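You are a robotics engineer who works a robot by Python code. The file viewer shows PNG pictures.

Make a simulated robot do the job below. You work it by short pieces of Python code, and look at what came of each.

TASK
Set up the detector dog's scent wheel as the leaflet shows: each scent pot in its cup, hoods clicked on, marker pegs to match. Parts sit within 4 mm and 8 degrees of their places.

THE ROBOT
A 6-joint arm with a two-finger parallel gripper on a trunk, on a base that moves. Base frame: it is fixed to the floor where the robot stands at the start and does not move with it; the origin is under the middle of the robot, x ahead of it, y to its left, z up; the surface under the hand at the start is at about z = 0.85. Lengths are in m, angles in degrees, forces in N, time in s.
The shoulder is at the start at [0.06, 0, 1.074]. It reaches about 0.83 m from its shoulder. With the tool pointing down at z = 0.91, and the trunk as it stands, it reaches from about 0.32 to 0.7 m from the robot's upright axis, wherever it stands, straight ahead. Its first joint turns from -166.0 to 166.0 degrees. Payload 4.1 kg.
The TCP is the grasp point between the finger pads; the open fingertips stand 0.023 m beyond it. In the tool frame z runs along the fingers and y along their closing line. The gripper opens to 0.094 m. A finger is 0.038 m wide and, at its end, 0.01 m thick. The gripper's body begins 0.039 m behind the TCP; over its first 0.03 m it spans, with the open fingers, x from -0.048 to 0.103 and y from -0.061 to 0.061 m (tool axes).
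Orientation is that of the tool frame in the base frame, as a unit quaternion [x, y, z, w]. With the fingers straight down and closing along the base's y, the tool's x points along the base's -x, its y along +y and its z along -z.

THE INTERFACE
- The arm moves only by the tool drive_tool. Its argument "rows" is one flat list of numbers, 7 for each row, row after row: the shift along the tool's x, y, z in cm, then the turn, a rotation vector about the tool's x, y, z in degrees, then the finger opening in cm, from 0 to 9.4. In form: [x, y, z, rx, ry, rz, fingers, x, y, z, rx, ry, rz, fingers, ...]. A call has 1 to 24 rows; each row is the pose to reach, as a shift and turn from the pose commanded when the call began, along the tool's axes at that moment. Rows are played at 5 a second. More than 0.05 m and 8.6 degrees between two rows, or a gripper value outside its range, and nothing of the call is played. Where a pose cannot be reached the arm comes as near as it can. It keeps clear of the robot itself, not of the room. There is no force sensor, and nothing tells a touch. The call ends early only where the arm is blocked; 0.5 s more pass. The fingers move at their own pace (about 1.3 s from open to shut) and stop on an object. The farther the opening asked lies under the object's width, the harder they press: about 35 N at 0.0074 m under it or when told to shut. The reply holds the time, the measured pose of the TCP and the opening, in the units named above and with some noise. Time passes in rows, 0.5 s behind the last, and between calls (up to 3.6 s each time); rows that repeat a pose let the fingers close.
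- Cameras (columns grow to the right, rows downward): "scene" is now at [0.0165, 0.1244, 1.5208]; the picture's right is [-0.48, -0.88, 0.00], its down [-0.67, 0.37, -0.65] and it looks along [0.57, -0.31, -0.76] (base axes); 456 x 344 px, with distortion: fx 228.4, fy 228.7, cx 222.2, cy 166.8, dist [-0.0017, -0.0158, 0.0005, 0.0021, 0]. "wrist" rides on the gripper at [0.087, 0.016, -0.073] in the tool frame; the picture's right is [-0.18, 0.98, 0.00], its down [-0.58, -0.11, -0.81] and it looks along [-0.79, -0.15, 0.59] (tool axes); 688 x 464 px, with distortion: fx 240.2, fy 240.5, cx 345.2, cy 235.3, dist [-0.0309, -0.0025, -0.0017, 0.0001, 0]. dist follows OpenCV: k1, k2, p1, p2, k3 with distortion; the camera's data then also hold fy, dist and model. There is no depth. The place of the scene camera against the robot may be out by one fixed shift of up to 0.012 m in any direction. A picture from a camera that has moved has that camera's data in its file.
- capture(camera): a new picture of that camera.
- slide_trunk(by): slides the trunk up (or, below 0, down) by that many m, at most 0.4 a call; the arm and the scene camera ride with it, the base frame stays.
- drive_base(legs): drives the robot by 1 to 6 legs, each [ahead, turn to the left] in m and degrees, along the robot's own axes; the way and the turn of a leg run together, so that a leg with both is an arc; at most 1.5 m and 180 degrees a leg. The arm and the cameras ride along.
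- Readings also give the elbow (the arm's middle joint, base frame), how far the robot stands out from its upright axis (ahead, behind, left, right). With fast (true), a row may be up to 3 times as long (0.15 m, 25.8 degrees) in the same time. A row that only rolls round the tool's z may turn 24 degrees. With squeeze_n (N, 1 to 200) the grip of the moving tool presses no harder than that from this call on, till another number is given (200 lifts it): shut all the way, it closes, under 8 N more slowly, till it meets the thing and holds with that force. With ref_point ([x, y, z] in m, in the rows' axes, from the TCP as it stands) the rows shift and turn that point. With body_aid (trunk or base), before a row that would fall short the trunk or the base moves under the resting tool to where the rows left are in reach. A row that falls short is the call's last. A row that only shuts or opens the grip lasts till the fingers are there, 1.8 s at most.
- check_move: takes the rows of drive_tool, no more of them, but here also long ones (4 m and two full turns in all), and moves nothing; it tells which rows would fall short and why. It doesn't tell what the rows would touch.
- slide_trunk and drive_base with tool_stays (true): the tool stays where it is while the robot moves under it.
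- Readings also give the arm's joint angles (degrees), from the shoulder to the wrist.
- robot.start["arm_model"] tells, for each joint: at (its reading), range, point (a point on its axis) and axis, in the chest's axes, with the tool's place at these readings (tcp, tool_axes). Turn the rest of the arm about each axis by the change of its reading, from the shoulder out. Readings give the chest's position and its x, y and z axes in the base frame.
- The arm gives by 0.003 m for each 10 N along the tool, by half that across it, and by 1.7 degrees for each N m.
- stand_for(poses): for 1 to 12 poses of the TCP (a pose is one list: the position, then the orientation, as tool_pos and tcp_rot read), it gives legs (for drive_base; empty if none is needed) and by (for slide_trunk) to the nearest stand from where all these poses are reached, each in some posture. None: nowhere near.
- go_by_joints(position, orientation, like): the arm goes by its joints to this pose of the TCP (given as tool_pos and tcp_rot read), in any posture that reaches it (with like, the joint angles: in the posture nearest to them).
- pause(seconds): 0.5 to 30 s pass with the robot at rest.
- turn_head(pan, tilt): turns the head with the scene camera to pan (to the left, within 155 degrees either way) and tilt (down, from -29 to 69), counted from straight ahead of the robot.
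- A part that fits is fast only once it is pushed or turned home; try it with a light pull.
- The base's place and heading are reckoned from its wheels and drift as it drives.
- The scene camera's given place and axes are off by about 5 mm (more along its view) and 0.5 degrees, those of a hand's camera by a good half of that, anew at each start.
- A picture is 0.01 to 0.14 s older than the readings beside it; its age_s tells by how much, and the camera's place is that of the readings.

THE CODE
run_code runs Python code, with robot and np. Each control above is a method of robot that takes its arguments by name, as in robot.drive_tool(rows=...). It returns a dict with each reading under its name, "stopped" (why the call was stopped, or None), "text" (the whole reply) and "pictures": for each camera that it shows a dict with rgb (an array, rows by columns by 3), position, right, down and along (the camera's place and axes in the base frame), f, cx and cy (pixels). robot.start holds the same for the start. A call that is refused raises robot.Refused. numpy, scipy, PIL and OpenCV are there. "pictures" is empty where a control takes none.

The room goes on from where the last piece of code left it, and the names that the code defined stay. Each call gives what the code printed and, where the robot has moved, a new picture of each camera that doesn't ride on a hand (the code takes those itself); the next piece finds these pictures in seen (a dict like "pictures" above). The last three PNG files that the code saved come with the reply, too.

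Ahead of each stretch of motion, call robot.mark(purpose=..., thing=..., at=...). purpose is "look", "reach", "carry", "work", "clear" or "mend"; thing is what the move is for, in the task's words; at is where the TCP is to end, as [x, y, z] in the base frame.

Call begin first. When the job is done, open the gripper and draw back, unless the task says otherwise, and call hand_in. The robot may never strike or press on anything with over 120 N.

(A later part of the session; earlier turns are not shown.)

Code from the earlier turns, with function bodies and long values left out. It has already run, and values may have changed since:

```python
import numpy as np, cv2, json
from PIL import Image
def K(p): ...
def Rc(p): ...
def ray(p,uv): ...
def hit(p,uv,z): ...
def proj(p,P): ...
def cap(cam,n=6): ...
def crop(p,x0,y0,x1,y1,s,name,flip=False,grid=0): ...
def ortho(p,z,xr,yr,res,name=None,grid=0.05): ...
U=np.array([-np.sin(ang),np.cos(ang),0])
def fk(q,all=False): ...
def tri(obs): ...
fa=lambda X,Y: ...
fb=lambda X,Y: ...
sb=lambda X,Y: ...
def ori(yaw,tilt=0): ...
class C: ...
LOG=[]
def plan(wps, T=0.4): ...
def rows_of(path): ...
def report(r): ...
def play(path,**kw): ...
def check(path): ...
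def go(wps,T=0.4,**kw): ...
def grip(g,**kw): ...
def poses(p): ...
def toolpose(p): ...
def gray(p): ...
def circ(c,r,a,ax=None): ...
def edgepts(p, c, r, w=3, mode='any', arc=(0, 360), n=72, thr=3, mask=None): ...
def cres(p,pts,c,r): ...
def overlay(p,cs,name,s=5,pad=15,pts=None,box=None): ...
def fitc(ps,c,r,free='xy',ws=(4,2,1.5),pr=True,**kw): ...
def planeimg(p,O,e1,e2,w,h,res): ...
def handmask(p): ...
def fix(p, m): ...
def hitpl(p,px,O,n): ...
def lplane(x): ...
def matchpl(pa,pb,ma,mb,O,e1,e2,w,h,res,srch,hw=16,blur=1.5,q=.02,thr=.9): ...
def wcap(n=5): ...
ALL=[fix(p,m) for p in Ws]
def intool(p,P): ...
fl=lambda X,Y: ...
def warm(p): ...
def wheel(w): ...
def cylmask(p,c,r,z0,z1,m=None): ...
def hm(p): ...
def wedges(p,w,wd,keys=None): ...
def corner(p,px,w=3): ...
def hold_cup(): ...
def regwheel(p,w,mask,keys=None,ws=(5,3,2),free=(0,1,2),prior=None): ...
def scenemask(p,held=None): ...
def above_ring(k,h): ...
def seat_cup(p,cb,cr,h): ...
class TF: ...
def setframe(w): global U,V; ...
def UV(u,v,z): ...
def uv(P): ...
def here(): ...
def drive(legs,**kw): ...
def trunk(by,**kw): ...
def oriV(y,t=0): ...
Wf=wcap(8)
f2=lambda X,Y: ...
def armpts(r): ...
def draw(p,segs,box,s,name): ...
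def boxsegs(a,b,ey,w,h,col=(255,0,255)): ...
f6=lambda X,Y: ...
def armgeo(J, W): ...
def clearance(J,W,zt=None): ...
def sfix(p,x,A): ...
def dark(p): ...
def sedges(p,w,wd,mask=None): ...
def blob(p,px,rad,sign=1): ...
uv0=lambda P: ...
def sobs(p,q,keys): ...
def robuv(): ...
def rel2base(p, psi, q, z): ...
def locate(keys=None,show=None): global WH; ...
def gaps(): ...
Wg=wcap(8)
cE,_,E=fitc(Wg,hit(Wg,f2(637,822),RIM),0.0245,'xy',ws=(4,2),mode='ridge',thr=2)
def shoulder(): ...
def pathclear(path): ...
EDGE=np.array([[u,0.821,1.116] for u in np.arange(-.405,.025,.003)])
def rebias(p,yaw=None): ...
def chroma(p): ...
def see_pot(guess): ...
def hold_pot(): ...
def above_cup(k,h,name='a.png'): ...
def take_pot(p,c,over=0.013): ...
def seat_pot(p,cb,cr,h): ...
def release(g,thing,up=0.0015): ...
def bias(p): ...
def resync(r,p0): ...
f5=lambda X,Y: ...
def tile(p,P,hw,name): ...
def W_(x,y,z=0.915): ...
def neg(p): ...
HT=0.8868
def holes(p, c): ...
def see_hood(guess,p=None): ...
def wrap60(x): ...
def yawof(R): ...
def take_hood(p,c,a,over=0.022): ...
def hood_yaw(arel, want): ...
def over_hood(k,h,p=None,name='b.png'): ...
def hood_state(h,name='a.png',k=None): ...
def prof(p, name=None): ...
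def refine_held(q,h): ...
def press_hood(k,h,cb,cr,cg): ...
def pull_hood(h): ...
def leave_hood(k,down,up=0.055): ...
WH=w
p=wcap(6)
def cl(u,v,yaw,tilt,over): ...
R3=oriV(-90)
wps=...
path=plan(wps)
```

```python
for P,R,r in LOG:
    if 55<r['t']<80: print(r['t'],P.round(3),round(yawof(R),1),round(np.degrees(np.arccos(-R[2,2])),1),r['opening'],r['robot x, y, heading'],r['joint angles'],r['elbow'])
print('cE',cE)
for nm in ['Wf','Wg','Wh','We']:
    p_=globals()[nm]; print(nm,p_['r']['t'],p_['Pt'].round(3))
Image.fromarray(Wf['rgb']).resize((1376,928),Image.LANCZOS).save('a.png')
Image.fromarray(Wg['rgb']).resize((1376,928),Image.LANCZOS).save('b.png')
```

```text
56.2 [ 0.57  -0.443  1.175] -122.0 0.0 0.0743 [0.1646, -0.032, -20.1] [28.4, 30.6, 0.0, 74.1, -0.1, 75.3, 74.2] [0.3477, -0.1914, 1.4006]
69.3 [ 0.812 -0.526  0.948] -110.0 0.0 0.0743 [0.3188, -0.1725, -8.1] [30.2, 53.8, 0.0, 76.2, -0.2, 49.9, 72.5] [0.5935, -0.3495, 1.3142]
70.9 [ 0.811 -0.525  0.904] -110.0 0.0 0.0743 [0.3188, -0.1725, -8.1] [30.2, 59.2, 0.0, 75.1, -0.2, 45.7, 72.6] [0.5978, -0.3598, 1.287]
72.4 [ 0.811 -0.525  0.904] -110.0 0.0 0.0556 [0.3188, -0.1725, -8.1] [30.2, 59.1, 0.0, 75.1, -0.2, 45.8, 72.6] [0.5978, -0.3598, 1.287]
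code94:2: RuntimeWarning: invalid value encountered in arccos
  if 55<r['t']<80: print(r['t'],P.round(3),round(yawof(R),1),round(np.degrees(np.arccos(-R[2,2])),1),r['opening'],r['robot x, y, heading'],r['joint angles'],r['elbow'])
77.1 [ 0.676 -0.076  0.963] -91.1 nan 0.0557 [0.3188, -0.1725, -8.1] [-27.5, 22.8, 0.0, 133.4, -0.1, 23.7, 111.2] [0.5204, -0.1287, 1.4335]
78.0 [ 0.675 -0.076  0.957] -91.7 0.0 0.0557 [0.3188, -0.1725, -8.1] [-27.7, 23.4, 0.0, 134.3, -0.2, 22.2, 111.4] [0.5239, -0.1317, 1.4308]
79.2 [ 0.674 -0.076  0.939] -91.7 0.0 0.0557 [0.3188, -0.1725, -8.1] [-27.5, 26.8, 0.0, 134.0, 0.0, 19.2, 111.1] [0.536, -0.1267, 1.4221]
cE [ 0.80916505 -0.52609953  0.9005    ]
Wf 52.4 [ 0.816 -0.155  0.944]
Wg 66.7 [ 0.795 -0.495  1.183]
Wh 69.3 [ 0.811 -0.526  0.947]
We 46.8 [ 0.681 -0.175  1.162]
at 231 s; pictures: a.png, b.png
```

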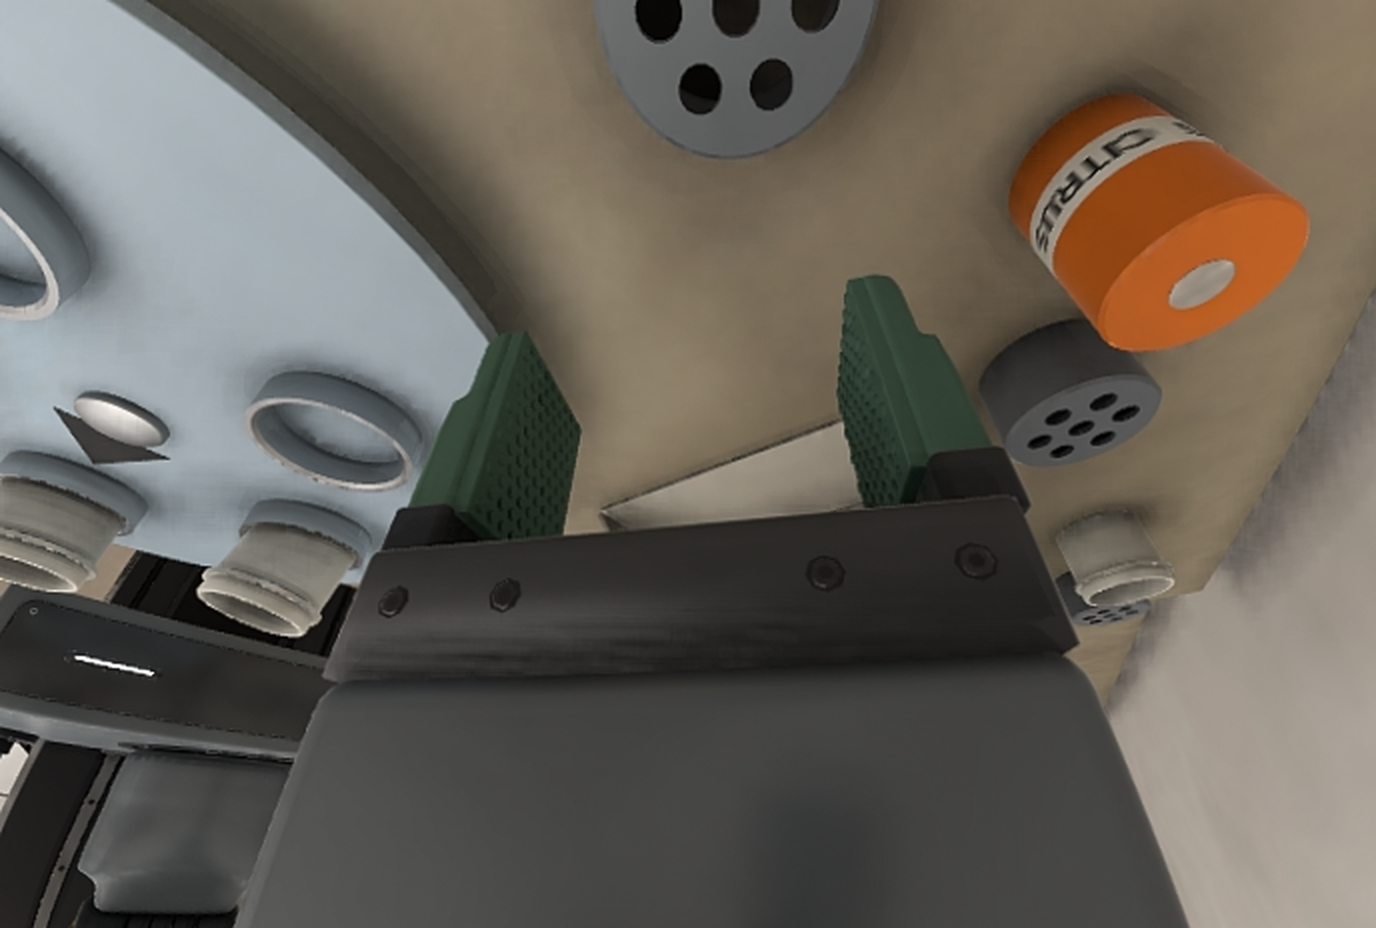

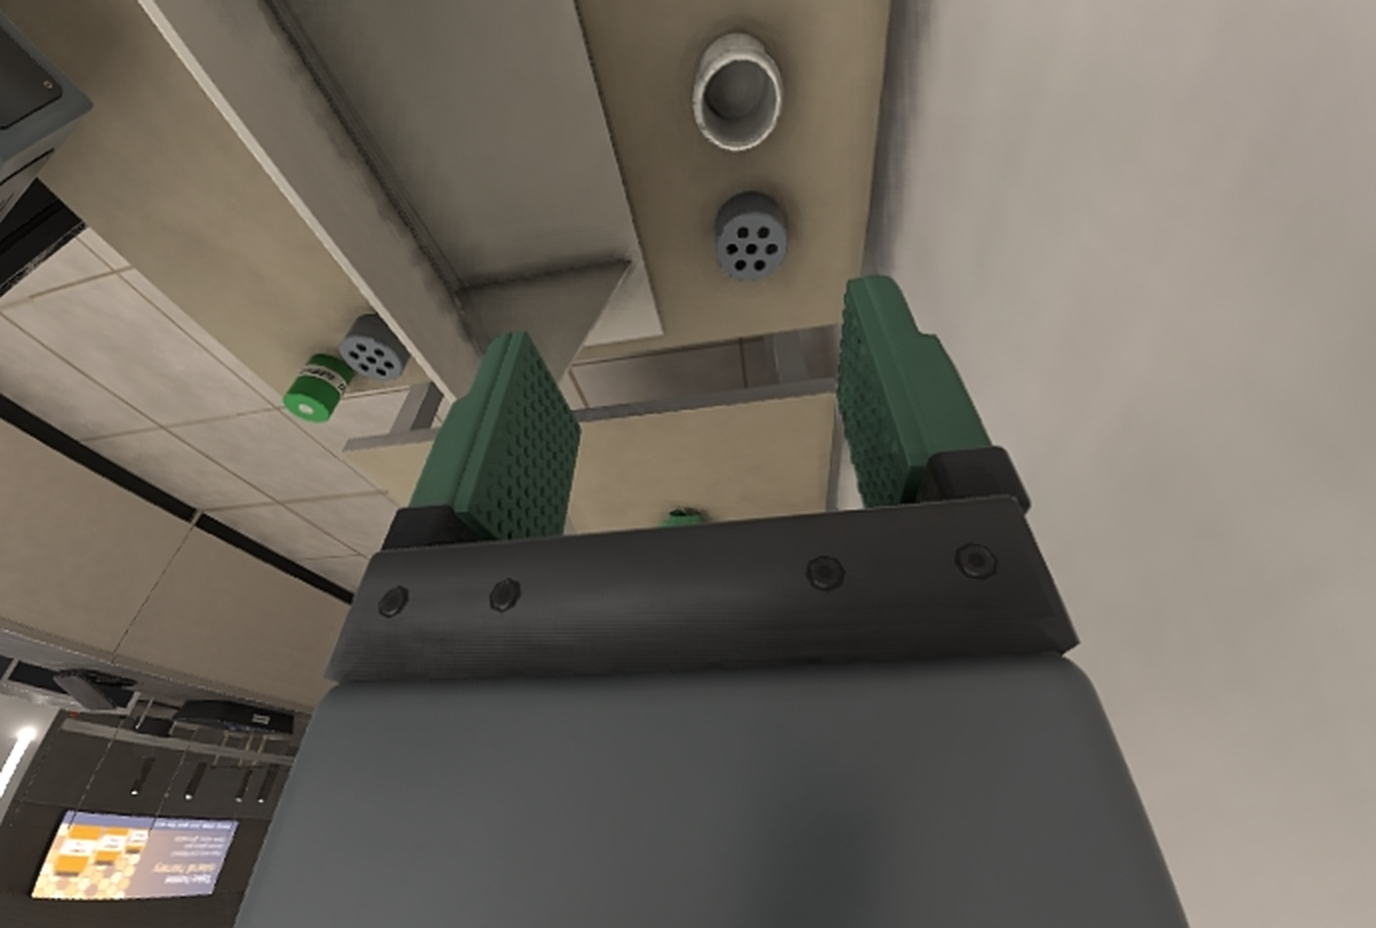

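```python
robot.mark(purpose='reach',thing='hood',at=UV(-0.004,0.926,HT+0.005).tolist())
play(path)
Wa,c,a=see_hood(UV(-0.004,0.926,HT))
```

```text
t 234.4 stop None cmd [ 0.8475 -0.3437  0.9308] err mm [ 0.9  0.4 -2.1] rot [ 0.22 -0.13 -0.07] open 0.0781 q [7.9, 48.4, 0.0, 91.2, 0.3, 40.5, 93.5] chest [0.3097, -0.1747, 1.1586]
tool-cmd mm [ 0.1 -0.2 -3.2] rot [ 0.19 -0.11 -0.15]
fit [ 848.9 -342.1  885.6   28.8] n [40] mad px 0.1
holes -20.4 [0.1 0.1 2. ] 15.6 uv [-0.0018  0.9267  0.8876]
at 234 s; pictures: scene, a.png
```

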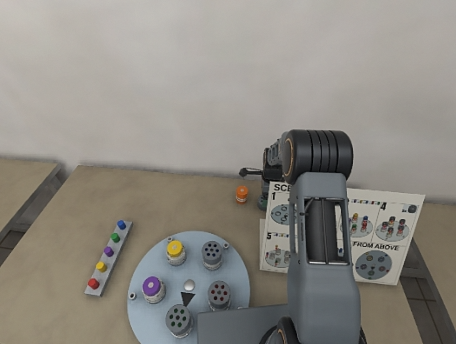

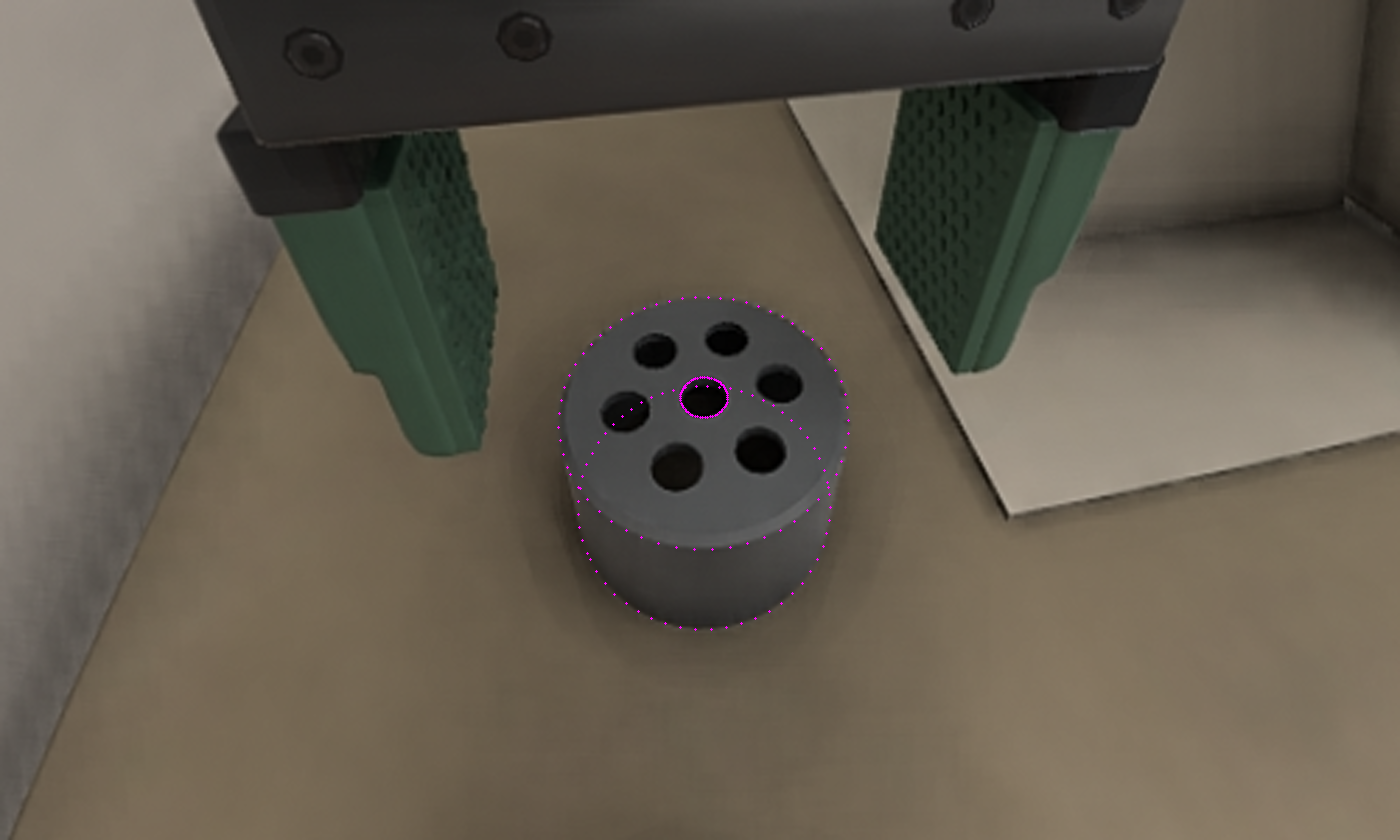

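```python
h,arel=take_hood(Wa,c,a,0.018)
h=refine_held(ALL[-1],h)
print(hood_yaw(arel,-85)-TF.yaw, hood_yaw(arel,-100)-TF.yaw)
s=cap('scene',4); crop(s,230,120,440,300,6,'b.png')
crop(ALL[-1],100,0,600,300,2.5,'a.png',flip=True)
```

```text
t 235.7 stop None cmd [ 0.8487 -0.342   0.8955] err mm [ 0.9  0.8 -0.9] rot [ 0.13 -0.19 -0.07] open 0.0781 q [7.6, 52.9, 0.0, 89.6, 0.2, 37.5, 93.8] chest [0.3097, -0.1746, 1.1586]
t 237.1 stop None cmd [ 0.8487 -0.342   0.8955] err mm [ 0.8  0.8 -1. ] rot [ 0.13 -0.19 -0.07] open 0.0576 q [7.6, 52.9, 0.0, 89.6, 0.2, 37.5, 93.8] chest [0.3097, -0.1746, 1.1586]
tool-cmd mm [ 1.4  0.4 -1.8] rot [ 0.28 -0.11 -0.1 ]
fit [ 849.7 -341.2  852.2   28.8] n [24] mad px 0.09
held [ 0.1 -0.5 41.5] top [ 1.1 -0.4  6.1] -20.2 15.37
pitch 15.37 held [ 0.1 -0.5 41.5] -> [-0.6 -0.7 43.1]
-61.71808433117778 -121.71808433117778
at 237 s; pictures: scene, b.png, a.png
```

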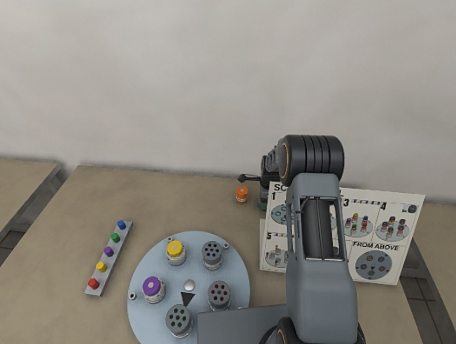

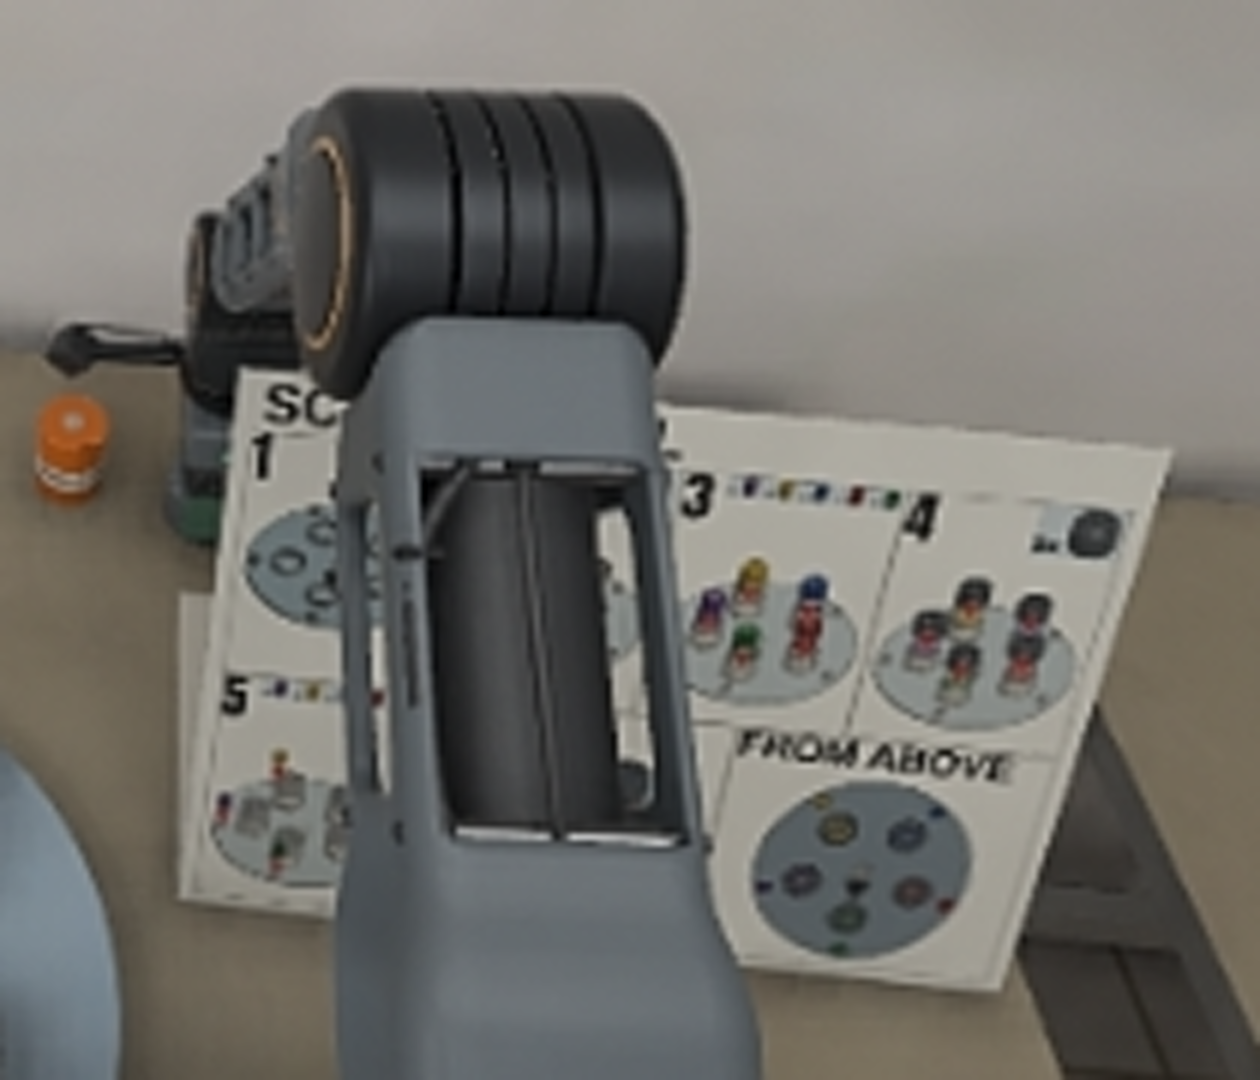

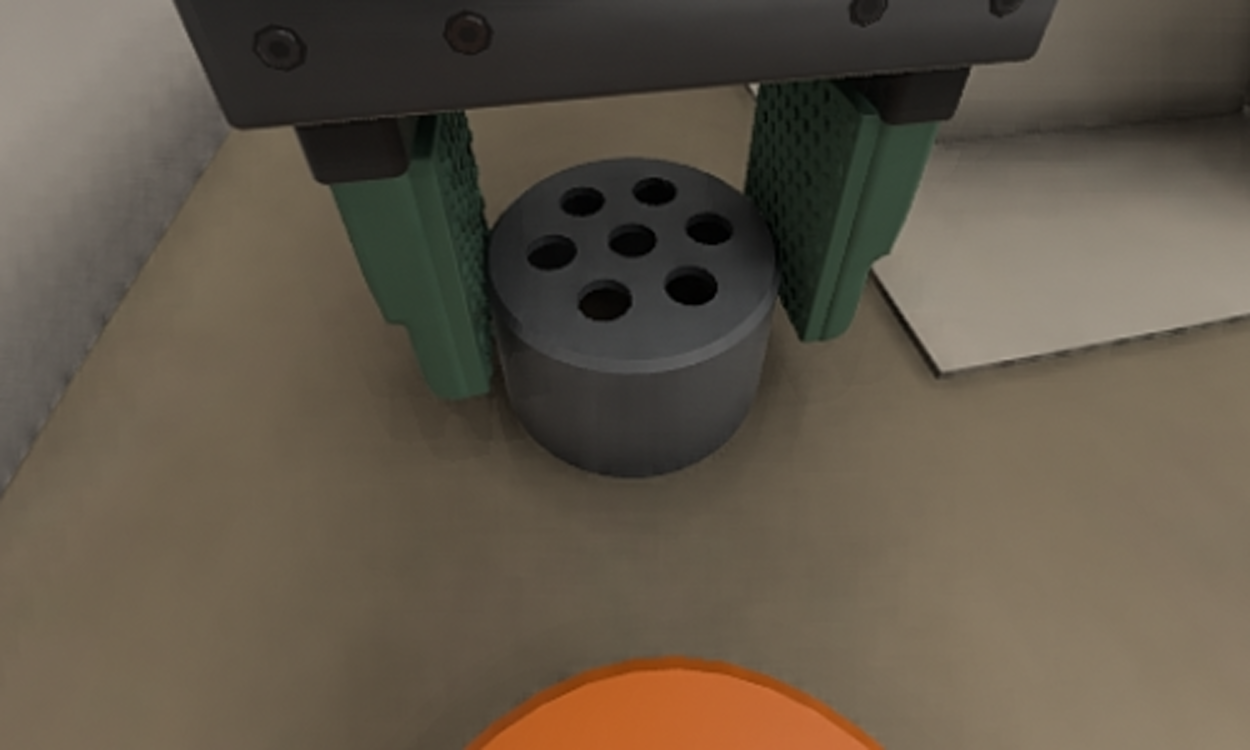

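```python
k=2; Rp=ori(hood_yaw(arel,-85)); rc=wheel(WH)['r%d'%k][0]
pre=np.r_[rc[:2],0.9535+0.008]-Rp@h
robot.mark(purpose='carry',thing='hood',at=pre.tolist())
wps=[(UV(0.0,0.927,0.955),None,None,0.12),(UV(0.035,0.927,0.985),None,None,0.15),(UV(0.125,0.915,1.01),None,None,0.2),(UV(0.2,0.80,1.02),oriV(-78),None,0.22),(pre+[0,0,.014],Rp,None,0.2),(pre,None,None,0.05)]
path=plan(wps); print(pathclear(path),check(path))
print(np.array([uv(P+R@h) for P,R,g in path]).round(3))
play(path)
Wi,cb,cr,cg=over_hood(k,h)
```

```text
[ 28.  36.  49.  61.  73.  83.  95. 107. 118. 138. 182. 210. 232. 252. 269. 271. 270.] every row is in reach
[[-0.002  0.926  0.859]
 [-0.002  0.926  0.876]
 [ 0.     0.926  0.9  ]
 [ 0.012  0.926  0.921]
 [ 0.037  0.925  0.939]
 [ 0.07   0.922  0.952]
 [ 0.107  0.914  0.962]
 [ 0.137  0.892  0.968]
 [ 0.162  0.857  0.972]
 [ 0.185  0.821  0.975]
 [ 0.208  0.786  0.976]
 [ 0.23   0.752  0.976]
 [ 0.251  0.719  0.976]
 [ 0.271  0.687  0.975]
 [ 0.283  0.669  0.97 ]
 [ 0.285  0.666  0.964]
 [ 0.285  0.666  0.962]]
t 240.9 stop None cmd [0.7148 0.0219 1.0046] err mm [0.9 1.8 0.7] rot [0.07 0.25 0.15] open 0.0576 q [-41.3, 25.5, 0.0, 116.2, 0.5, 38.3, 114.0] chest [0.3098, -0.1745, 1.1586]
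tool-cmd mm [ 0.3  0.7 -0.8] rot [0.28 0.2  0.07]
fit [713.3  20.9 899.1  30.6] n [25] mad px 0.08
fit [713.5  20.8 936.5  23.4] n [20] mad px 0.09
in hand [ 0.1 -0.   0. ] hood-rim [ 0.9  1.3 24.2] hood-ring [ 1.1  1.2 61.5] ring-model [-0.9 -0.3  0. ]
at 241 s; pictures: scene, b.png
```

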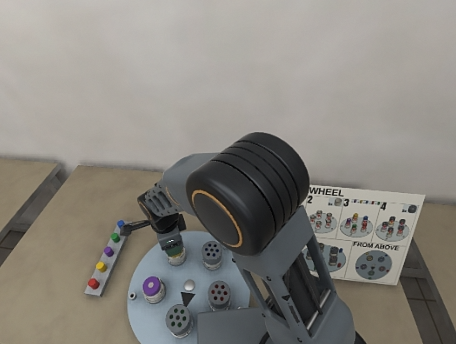

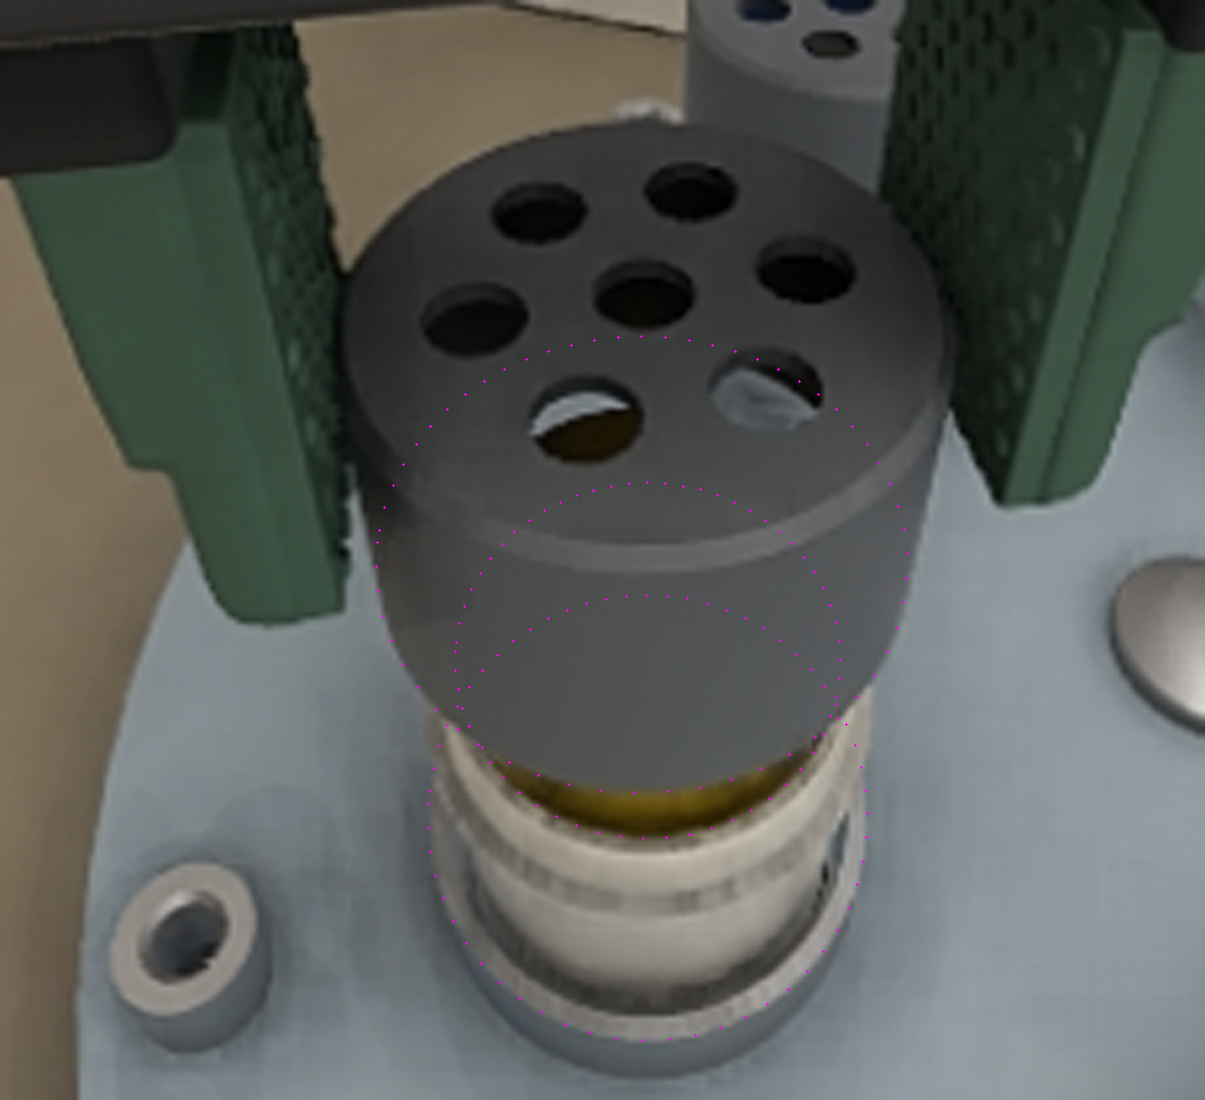

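```python
def press_hood(k,h,cb,cr,cg,zend=0.9215):
    d=(cr*.6+cg*.4-cb)*[1,1,0]; P0=C.P+d; z0=cb[2]
    robot.mark(purpose='work',thing='hood, clicked on',at=(P0+[0,0,.9272-z0]).tolist())
    try: go([(P0+[0,0,-.007],None,None,0.04),(P0+[0,0,0.942-z0],None,None,0.045),(P0+[0,0,zend-z0],None,None,0.025)],T=0.3)
    except RuntimeError: print('deflection over 12 mm')
    q=hood_state(h,'a.png'); prof(q); return q
q=press_hood(k,h,cb,cr,cg)
```

```text
t 242.5 stop None cmd [0.7138 0.0207 0.9654] err mm [0.7 0.2 7.9] rot [0.32 0.02 0.32] open 0.0576 q [-41.2, 30.0, 0.0, 116.6, 0.6, 33.3, 113.8] chest [0.3088, -0.1753, 1.159]
tool-cmd mm [0.1 0.1 7. ] rot [ 0.57 -0.06  0.11]
foot z 0.9293 cmd foot z 0.9223 top in hand [-0.5 -0.7  7.7] pitch 15.64
[(70.15, -13), (79.33, 5), (84.82, -24), (90.43, 12), (92.11, 13), (108.2, -31)]
at 243 s; pictures: scene, a.png
```

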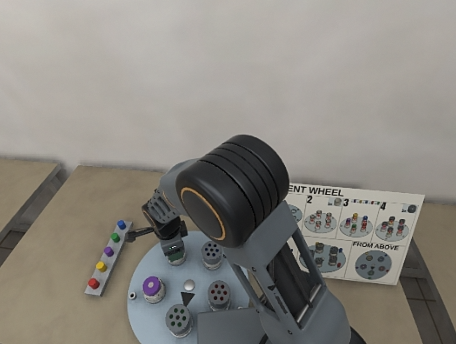

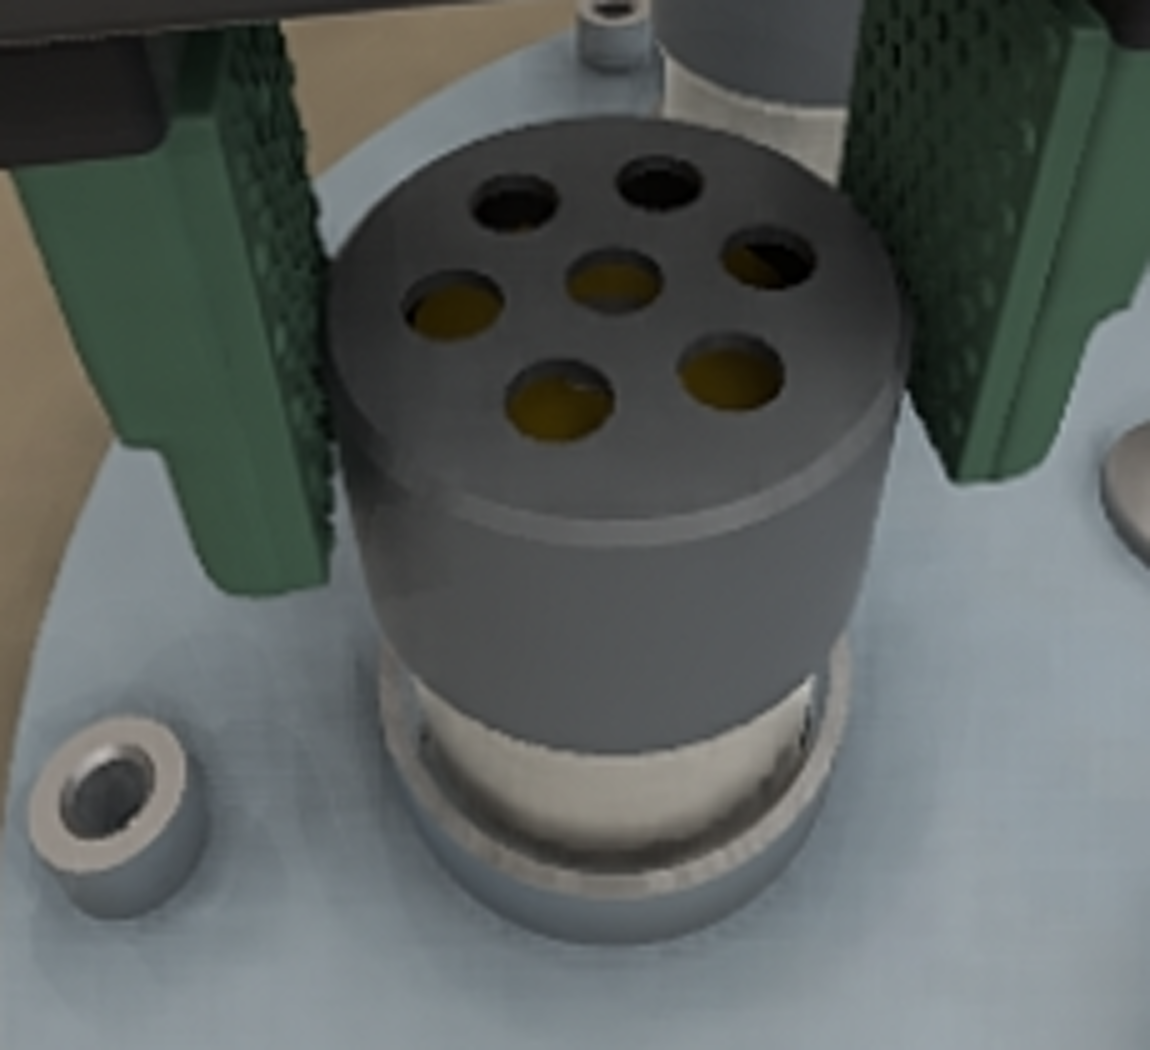

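```python
q=pull_hood(h)
```

```text
t 243.6 stop None cmd [0.7138 0.0207 0.9766] err mm [1.3 1.  1.3] rot [0.4  0.1  0.15] open 0.0576 q [-41.2, 29.1, 0.0, 116.9, 0.7, 33.8, 113.8] chest [0.3108, -0.1747, 1.1572]
tool-cmd mm [0.3 0.8 0.1] rot [ 0.48 -0.    0.1 ]
foot z 0.9337 cmd foot z 0.9335 top in hand [-0.6 -0.7  7.7] pitch 15.65
[(63.89, -4), (67.51, -13), (76.86, 11), (81.68, -30), (89.16, 13), (108.19, -34)]
at 244 s; pictures: scene, b.png
```

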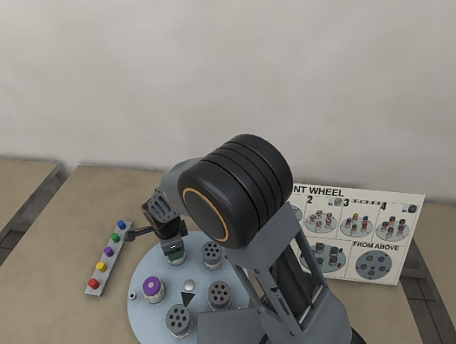

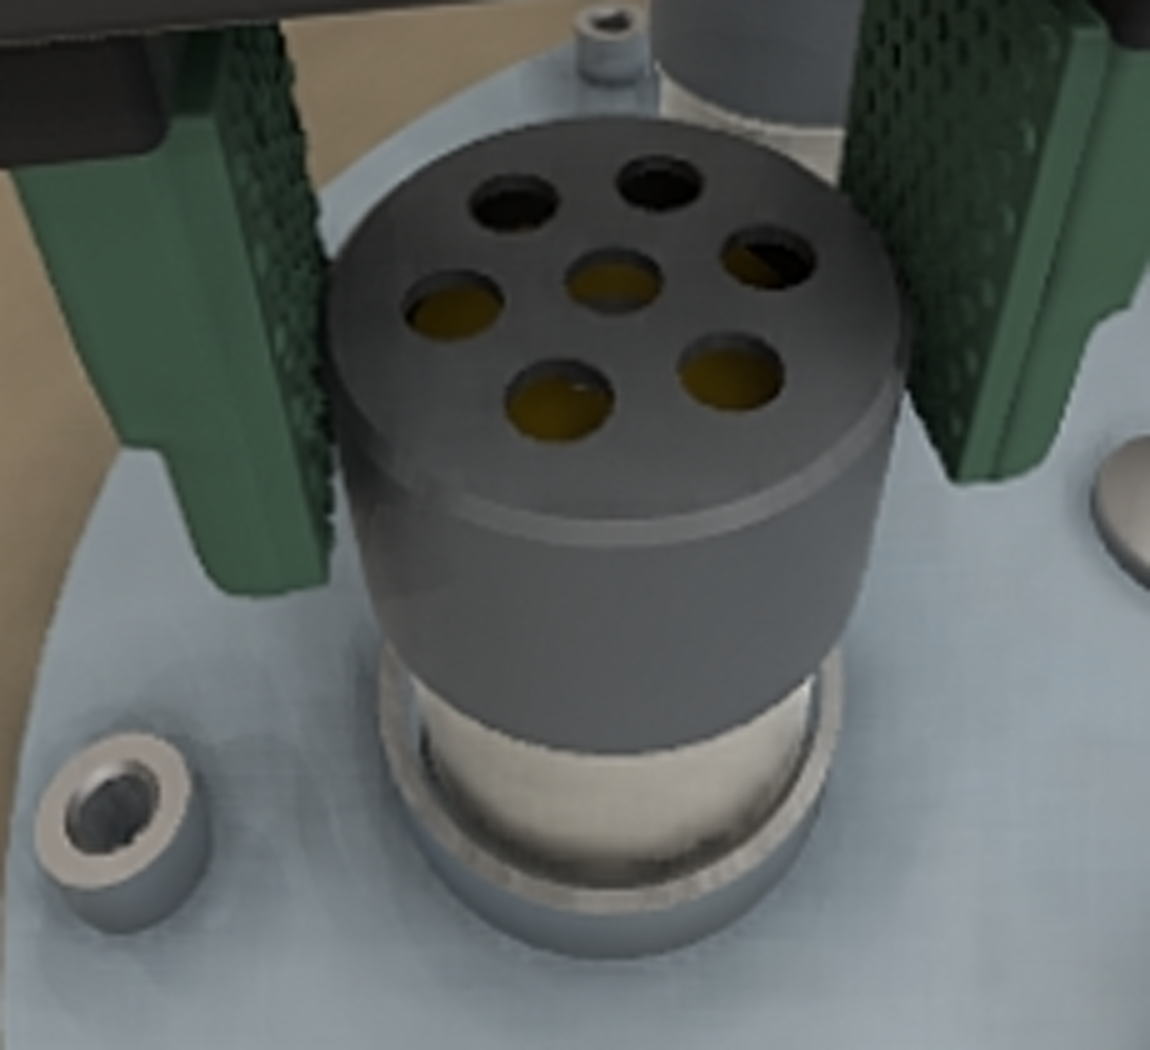

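```python
q=leave_hood(k,0.0046)
R4=oriV(-110,12)
g4=UV(-0.3064+.001,0.9528+.001,HT)
wps=[(C.P+[0,0,.03],None,None,0.12),(UV(0.255,0.72,1.02),None,None,0.18),(UV(0.17,0.88,1.02),oriV(-88),None,0.25),(UV(0.10,0.94,1.015),oriV(-95,2),None,0.22),(UV(-0.18,0.95,0.995),R4,None,0.22),(g4+[0,0,.068]+U*.02,None,None,0.15),(g4+[0,0,.046],None,None,0.07)]
path=plan(wps); print(len(path),pathclear(path)); print(check(path))
print(np.array([np.r_[uv(P),yawof(R)-TF.yaw] for P,R,g in path]).round(3))
```

```text
t 244.4 stop None cmd [0.7138 0.0207 0.972 ] err mm [0.9 0.6 1.9] rot [0.24 0.09 0.24] open 0.0576 q [-41.3, 29.8, 0.0, 116.7, 0.4, 33.5, 114.0] chest [0.3106, -0.1748, 1.1573]
t 245.4 stop None cmd [0.7138 0.0207 0.972 ] err mm [0.9 0.7 1.8] rot [0.24 0.09 0.24] open 0.0781 q [-41.3, 29.8, 0.0, 116.7, 0.4, 33.5, 114.1] chest [0.3107, -0.1748, 1.1573]
tool-cmd mm [0.6 1.  0.5] rot [ 0.27  0.04 -0.  ]
[(70.59, -14), (80.28, 6), (85.35, -22), (90.43, 12), (108.35, -24)]
24 [265. 264. 251. 226. 202. 166. 144. 128. 117. 110. 106. 100.  96.  95.  95.  93.  90.  84.  77.  70.  62.  55.  50.  48.]
every row is in reach
[[   0.284    0.666    0.978  -61.718]
 [   0.282    0.67     0.992  -61.718]
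 [   0.273    0.686    1.008  -61.718]
 [   0.257    0.716    1.016  -62.985]
 [   0.237    0.754    1.02   -67.418]
 [   0.214    0.796    1.02   -74.238]
 [   0.192    0.838    1.02   -81.183]
 [   0.167    0.877    1.019  -87.084]
 [   0.137    0.908    1.018  -91.266]
 [   0.103    0.93     1.015  -94.28 ]
 [   0.065    0.941    1.012  -96.855]
 [   0.023    0.943    1.01   -99.109]
 [  -0.019    0.944    1.006 -101.351]
 [  -0.061    0.946    1.004 -103.599]
 [  -0.103    0.947    1.    -105.856]
 [  -0.145    0.949    0.997 -108.087]
 [  -0.182    0.95     0.992 -109.562]
 [  -0.212    0.951    0.983 -110.   ]
 [  -0.239    0.952    0.973 -110.   ]
 [  -0.265    0.953    0.962 -110.   ]
 [  -0.285    0.954    0.952 -110.   ]
 [  -0.297    0.954    0.942 -110.   ]
 [  -0.303    0.954    0.935 -110.   ]
 [  -0.305    0.954    0.933 -110.   ]]
at 245 s; pictures: scene
```

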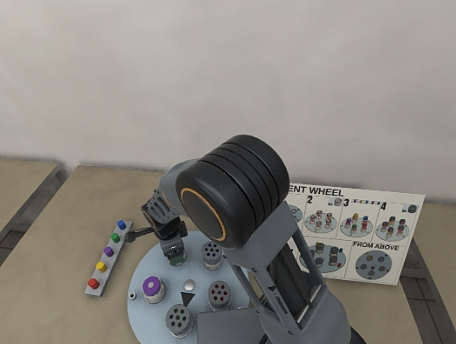

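```python
robot.mark(purpose='reach',thing='hood',at=(g4+[0,0,.005]).tolist())
play(path)
Wa,c,a=see_hood(g4)
print(pathclear([(np.r_[c[:2],c[2]-.018+.0235],C.R,7)]))
```

```text
t 250.5 stop None cmd [ 0.7606 -0.6337  0.9328] err mm [-0.4  0.3 -3. ] rot [ 0.35  0.22 -0.01] open 0.0781 q [34.9, 63.2, 0.0, 61.8, -14.5, 55.4, 94.9] chest [0.3107, -0.1751, 1.1573]
tool-cmd mm [-1.2  1.6 -2.9] rot [0.29 0.04 0.09]
fit [ 758.6 -633.2  886.6   28.8] n [40] mad px 0.11
holes 28.0 [0.6 0.4 2. ] 15.6 uv [-0.3051  0.9522  0.8886]
[25.]
at 251 s; pictures: scene, a.png
```

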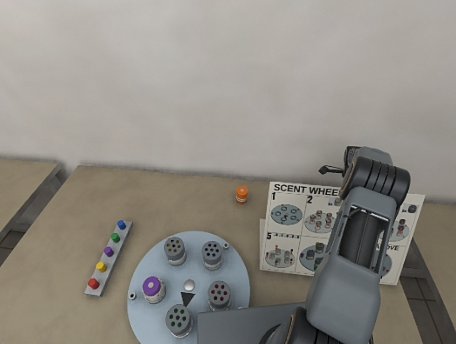

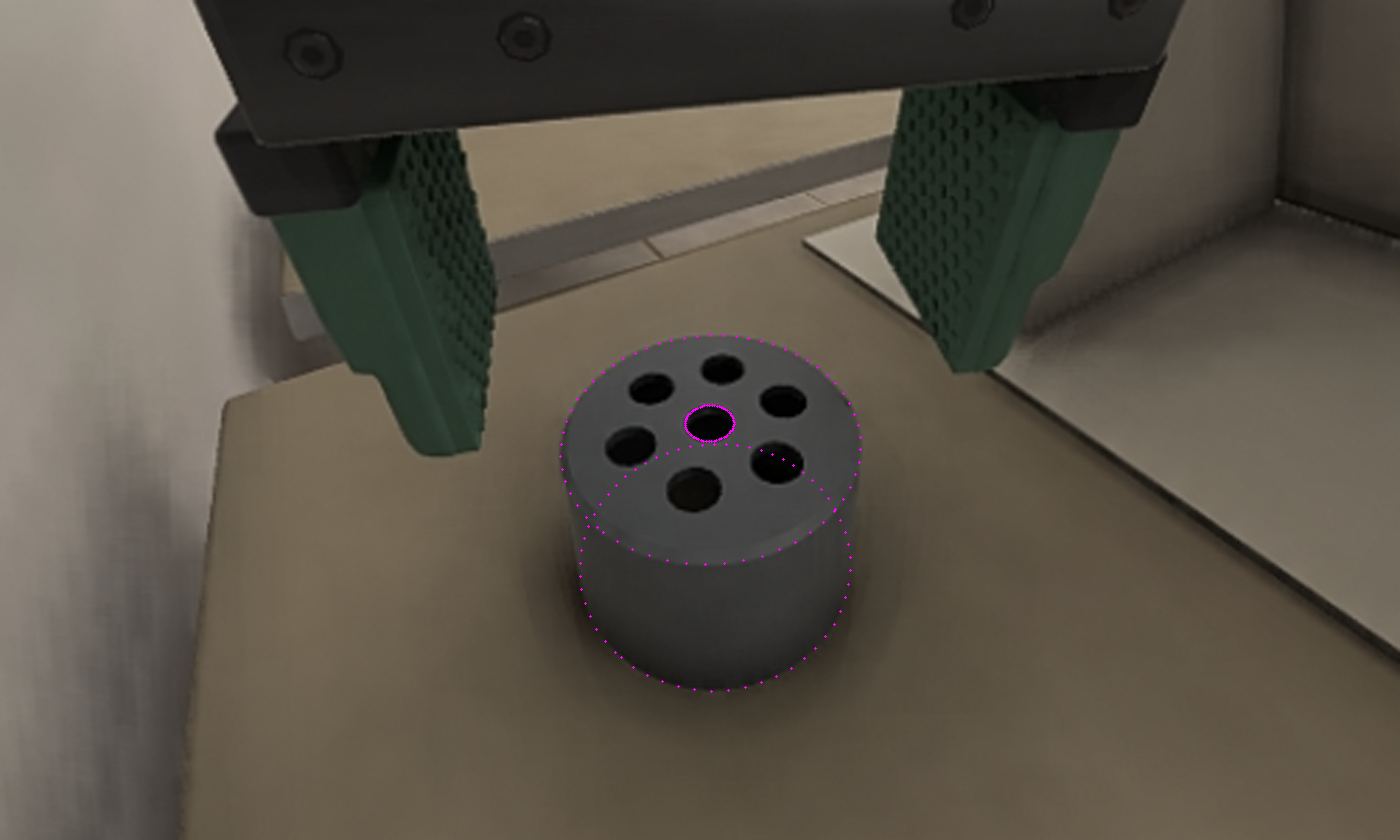

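```python
h,arel=take_hood(Wa,c,a,0.019)
h=refine_held(ALL[-1],h)
print(hood_yaw(arel,-70)-TF.yaw, hood_yaw(arel,-100)-TF.yaw)
crop(ALL[-1],100,0,600,300,2.5,'a.png',flip=True)
```

```text
t 252.0 stop None cmd [ 0.7601 -0.634   0.8961] err mm [ 0.3  0.6 -1.8] rot [ 0.35  0.22 -0.01] open 0.0781 q [34.9, 67.9, 0.0, 59.5, -14.9, 53.2, 95.5] chest [0.3108, -0.1751, 1.1573]
t 253.3 stop None cmd [ 0.7601 -0.634   0.8961] err mm [ 0.4  0.5 -1.3] rot [ 0.35  0.22 -0.01] open 0.0573 q [34.9, 67.8, 0.0, 59.4, -14.9, 53.2, 95.5] chest [0.3107, -0.175, 1.1573]
tool-cmd mm [ 0.  -0.3 -3.2] rot [0.22 0.02 0.08]
fit [ 760.9 -632.8  853.2   28.8] n [24] mad px 0.21
held [ 9.7 -0.3 38.5] top [ 4.5 -0.1  3.5] 27.9 15.03
pitch 15.03 held [ 9.7 -0.3 38.5] -> [ 8.6 -0.6 41.4]
-69.82895054230502 -129.82895054230502
at 253 s; pictures: scene, a.png
```

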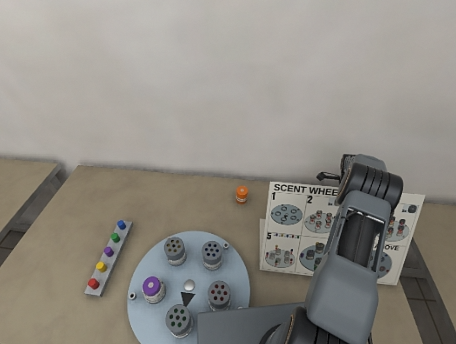

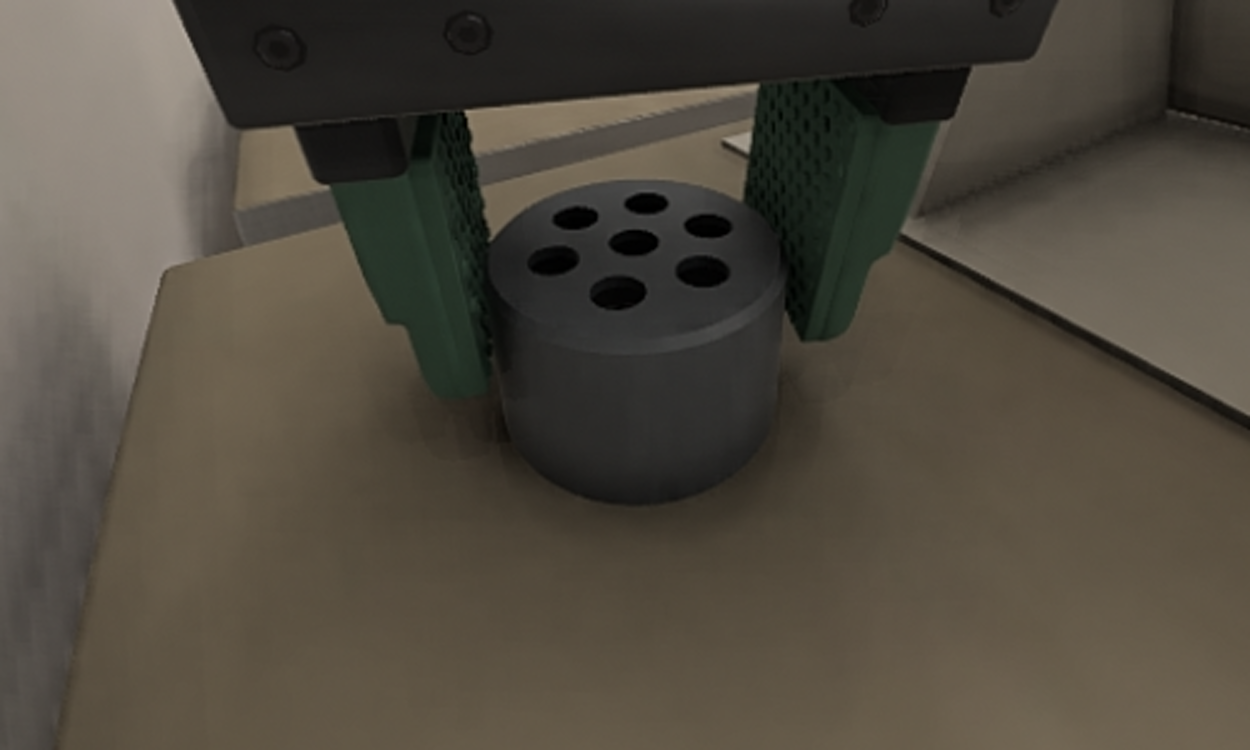

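```python
k=1; Rp=ori(hood_yaw(arel,-70),12); rc=wheel(WH)['r%d'%k][0]
pre=np.r_[rc[:2],0.9535+0.008]-Rp@h
robot.mark(purpose='carry',thing='hood',at=pre.tolist())
wps=[(C.P+[0,0,.04]+U*.003,None,None,0.1),(UV(-0.25,0.952,0.985),None,None,0.18),(UV(-0.05,0.945,1.01),oriV(-100,12),None,0.22),(UV(0.12,0.935,1.02),oriV(-92,12),None,0.22),(UV(0.20,0.82,1.03),oriV(-85,12),None,0.22),(UV(0.295,0.63,1.03),oriV(-73,12),None,0.24),(pre+[0,0,.02],Rp,None,0.16),(pre,None,None,0.05)]
path=plan(wps); print(len(path),pathclear(path),check(path))
print(np.array([uv(P+R@h) for P,R,g in path]).round(3))
```

```text
27 [ 29.  38.  51.  67.  81.  88.  91.  93.  94.  94.  97. 109. 123. 135. 147. 163. 185. 211. 242. 276. 312. 341. 365. 381. 384. 383. 383.] every row is in reach
[[-0.306  0.953  0.859]
 [-0.304  0.953  0.873]
 [-0.297  0.953  0.894]
 [-0.278  0.952  0.916]
 [-0.249  0.951  0.936]
 [-0.211  0.95   0.948]
 [-0.168  0.948  0.953]
 [-0.126  0.947  0.958]
 [-0.083  0.946  0.964]
 [-0.04   0.944  0.968]
 [ 0.003  0.941  0.971]
 [ 0.046  0.939  0.973]
 [ 0.089  0.935  0.976]
 [ 0.124  0.919  0.979]
 [ 0.152  0.889  0.982]
 [ 0.176  0.853  0.985]
 [ 0.2    0.816  0.987]
 [ 0.222  0.775  0.988]
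 [ 0.243  0.733  0.988]
 [ 0.264  0.691  0.988]
 [ 0.284  0.65   0.988]
 [ 0.3    0.614  0.986]
 [ 0.311  0.584  0.984]
 [ 0.318  0.563  0.979]
 [ 0.321  0.556  0.971]
 [ 0.321  0.556  0.964]
 [ 0.321  0.556  0.962]]
at 253 s; pictures: scene
```

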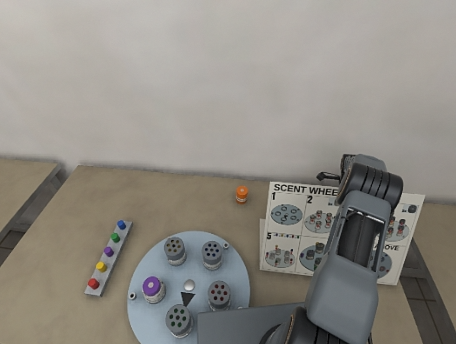

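```python
wps=[(C.P+[0,0,.04]+U*.003,None,None,0.13),(UV(-0.25,0.952,0.985),None,None,0.22),(UV(-0.05,0.945,1.01),oriV(-100,12),None,0.243),(UV(0.12,0.935,1.02),oriV(-92,12),None,0.243),(UV(0.20,0.82,1.03),oriV(-85,12),None,0.243),(UV(0.295,0.63,1.03),oriV(-73,12),None,0.243),(pre+[0,0,.02],Rp,None,0.19),(pre,None,None,0.06)]
path=plan(wps); print(len(path),pathclear(path))
assert len(path)<=24
play(path)
Wi,cb,cr,cg=over_hood(k,h)
```

```text
24 [ 30.  42.  61.  78.  88.  91.  93.  94.  94. 104. 119. 132. 146. 164. 188. 215. 247. 283. 319. 351. 374. 384. 383. 383.]
t 258.5 stop None cmd [0.6264 0.0962 1.0037] err mm [0.3 0.3 2.7] rot [ 0.22 -0.13 -0.16] open 0.0573 q [-61.4, 26.8, 0.0, 114.9, -9.7, 48.2, 149.9] chest [0.3107, -0.1749, 1.1573]
tool-cmd mm [1.8 0.5 2.6] rot [ 0.13 -0.25 -0.07]
fit [627.6  94.2 899.1  30.6] n [25] mad px 0.19
fit [627.4  94.6 936.5  23.4] n [24] mad px 0.1
in hand [-0.1  0.   0. ] hood-rim [ 0.3  1.9 27.6] hood-ring [ 0.1  2.3 65. ] ring-model [ 1.8 -1.8  0. ]
at 259 s; pictures: scene, b.png
```

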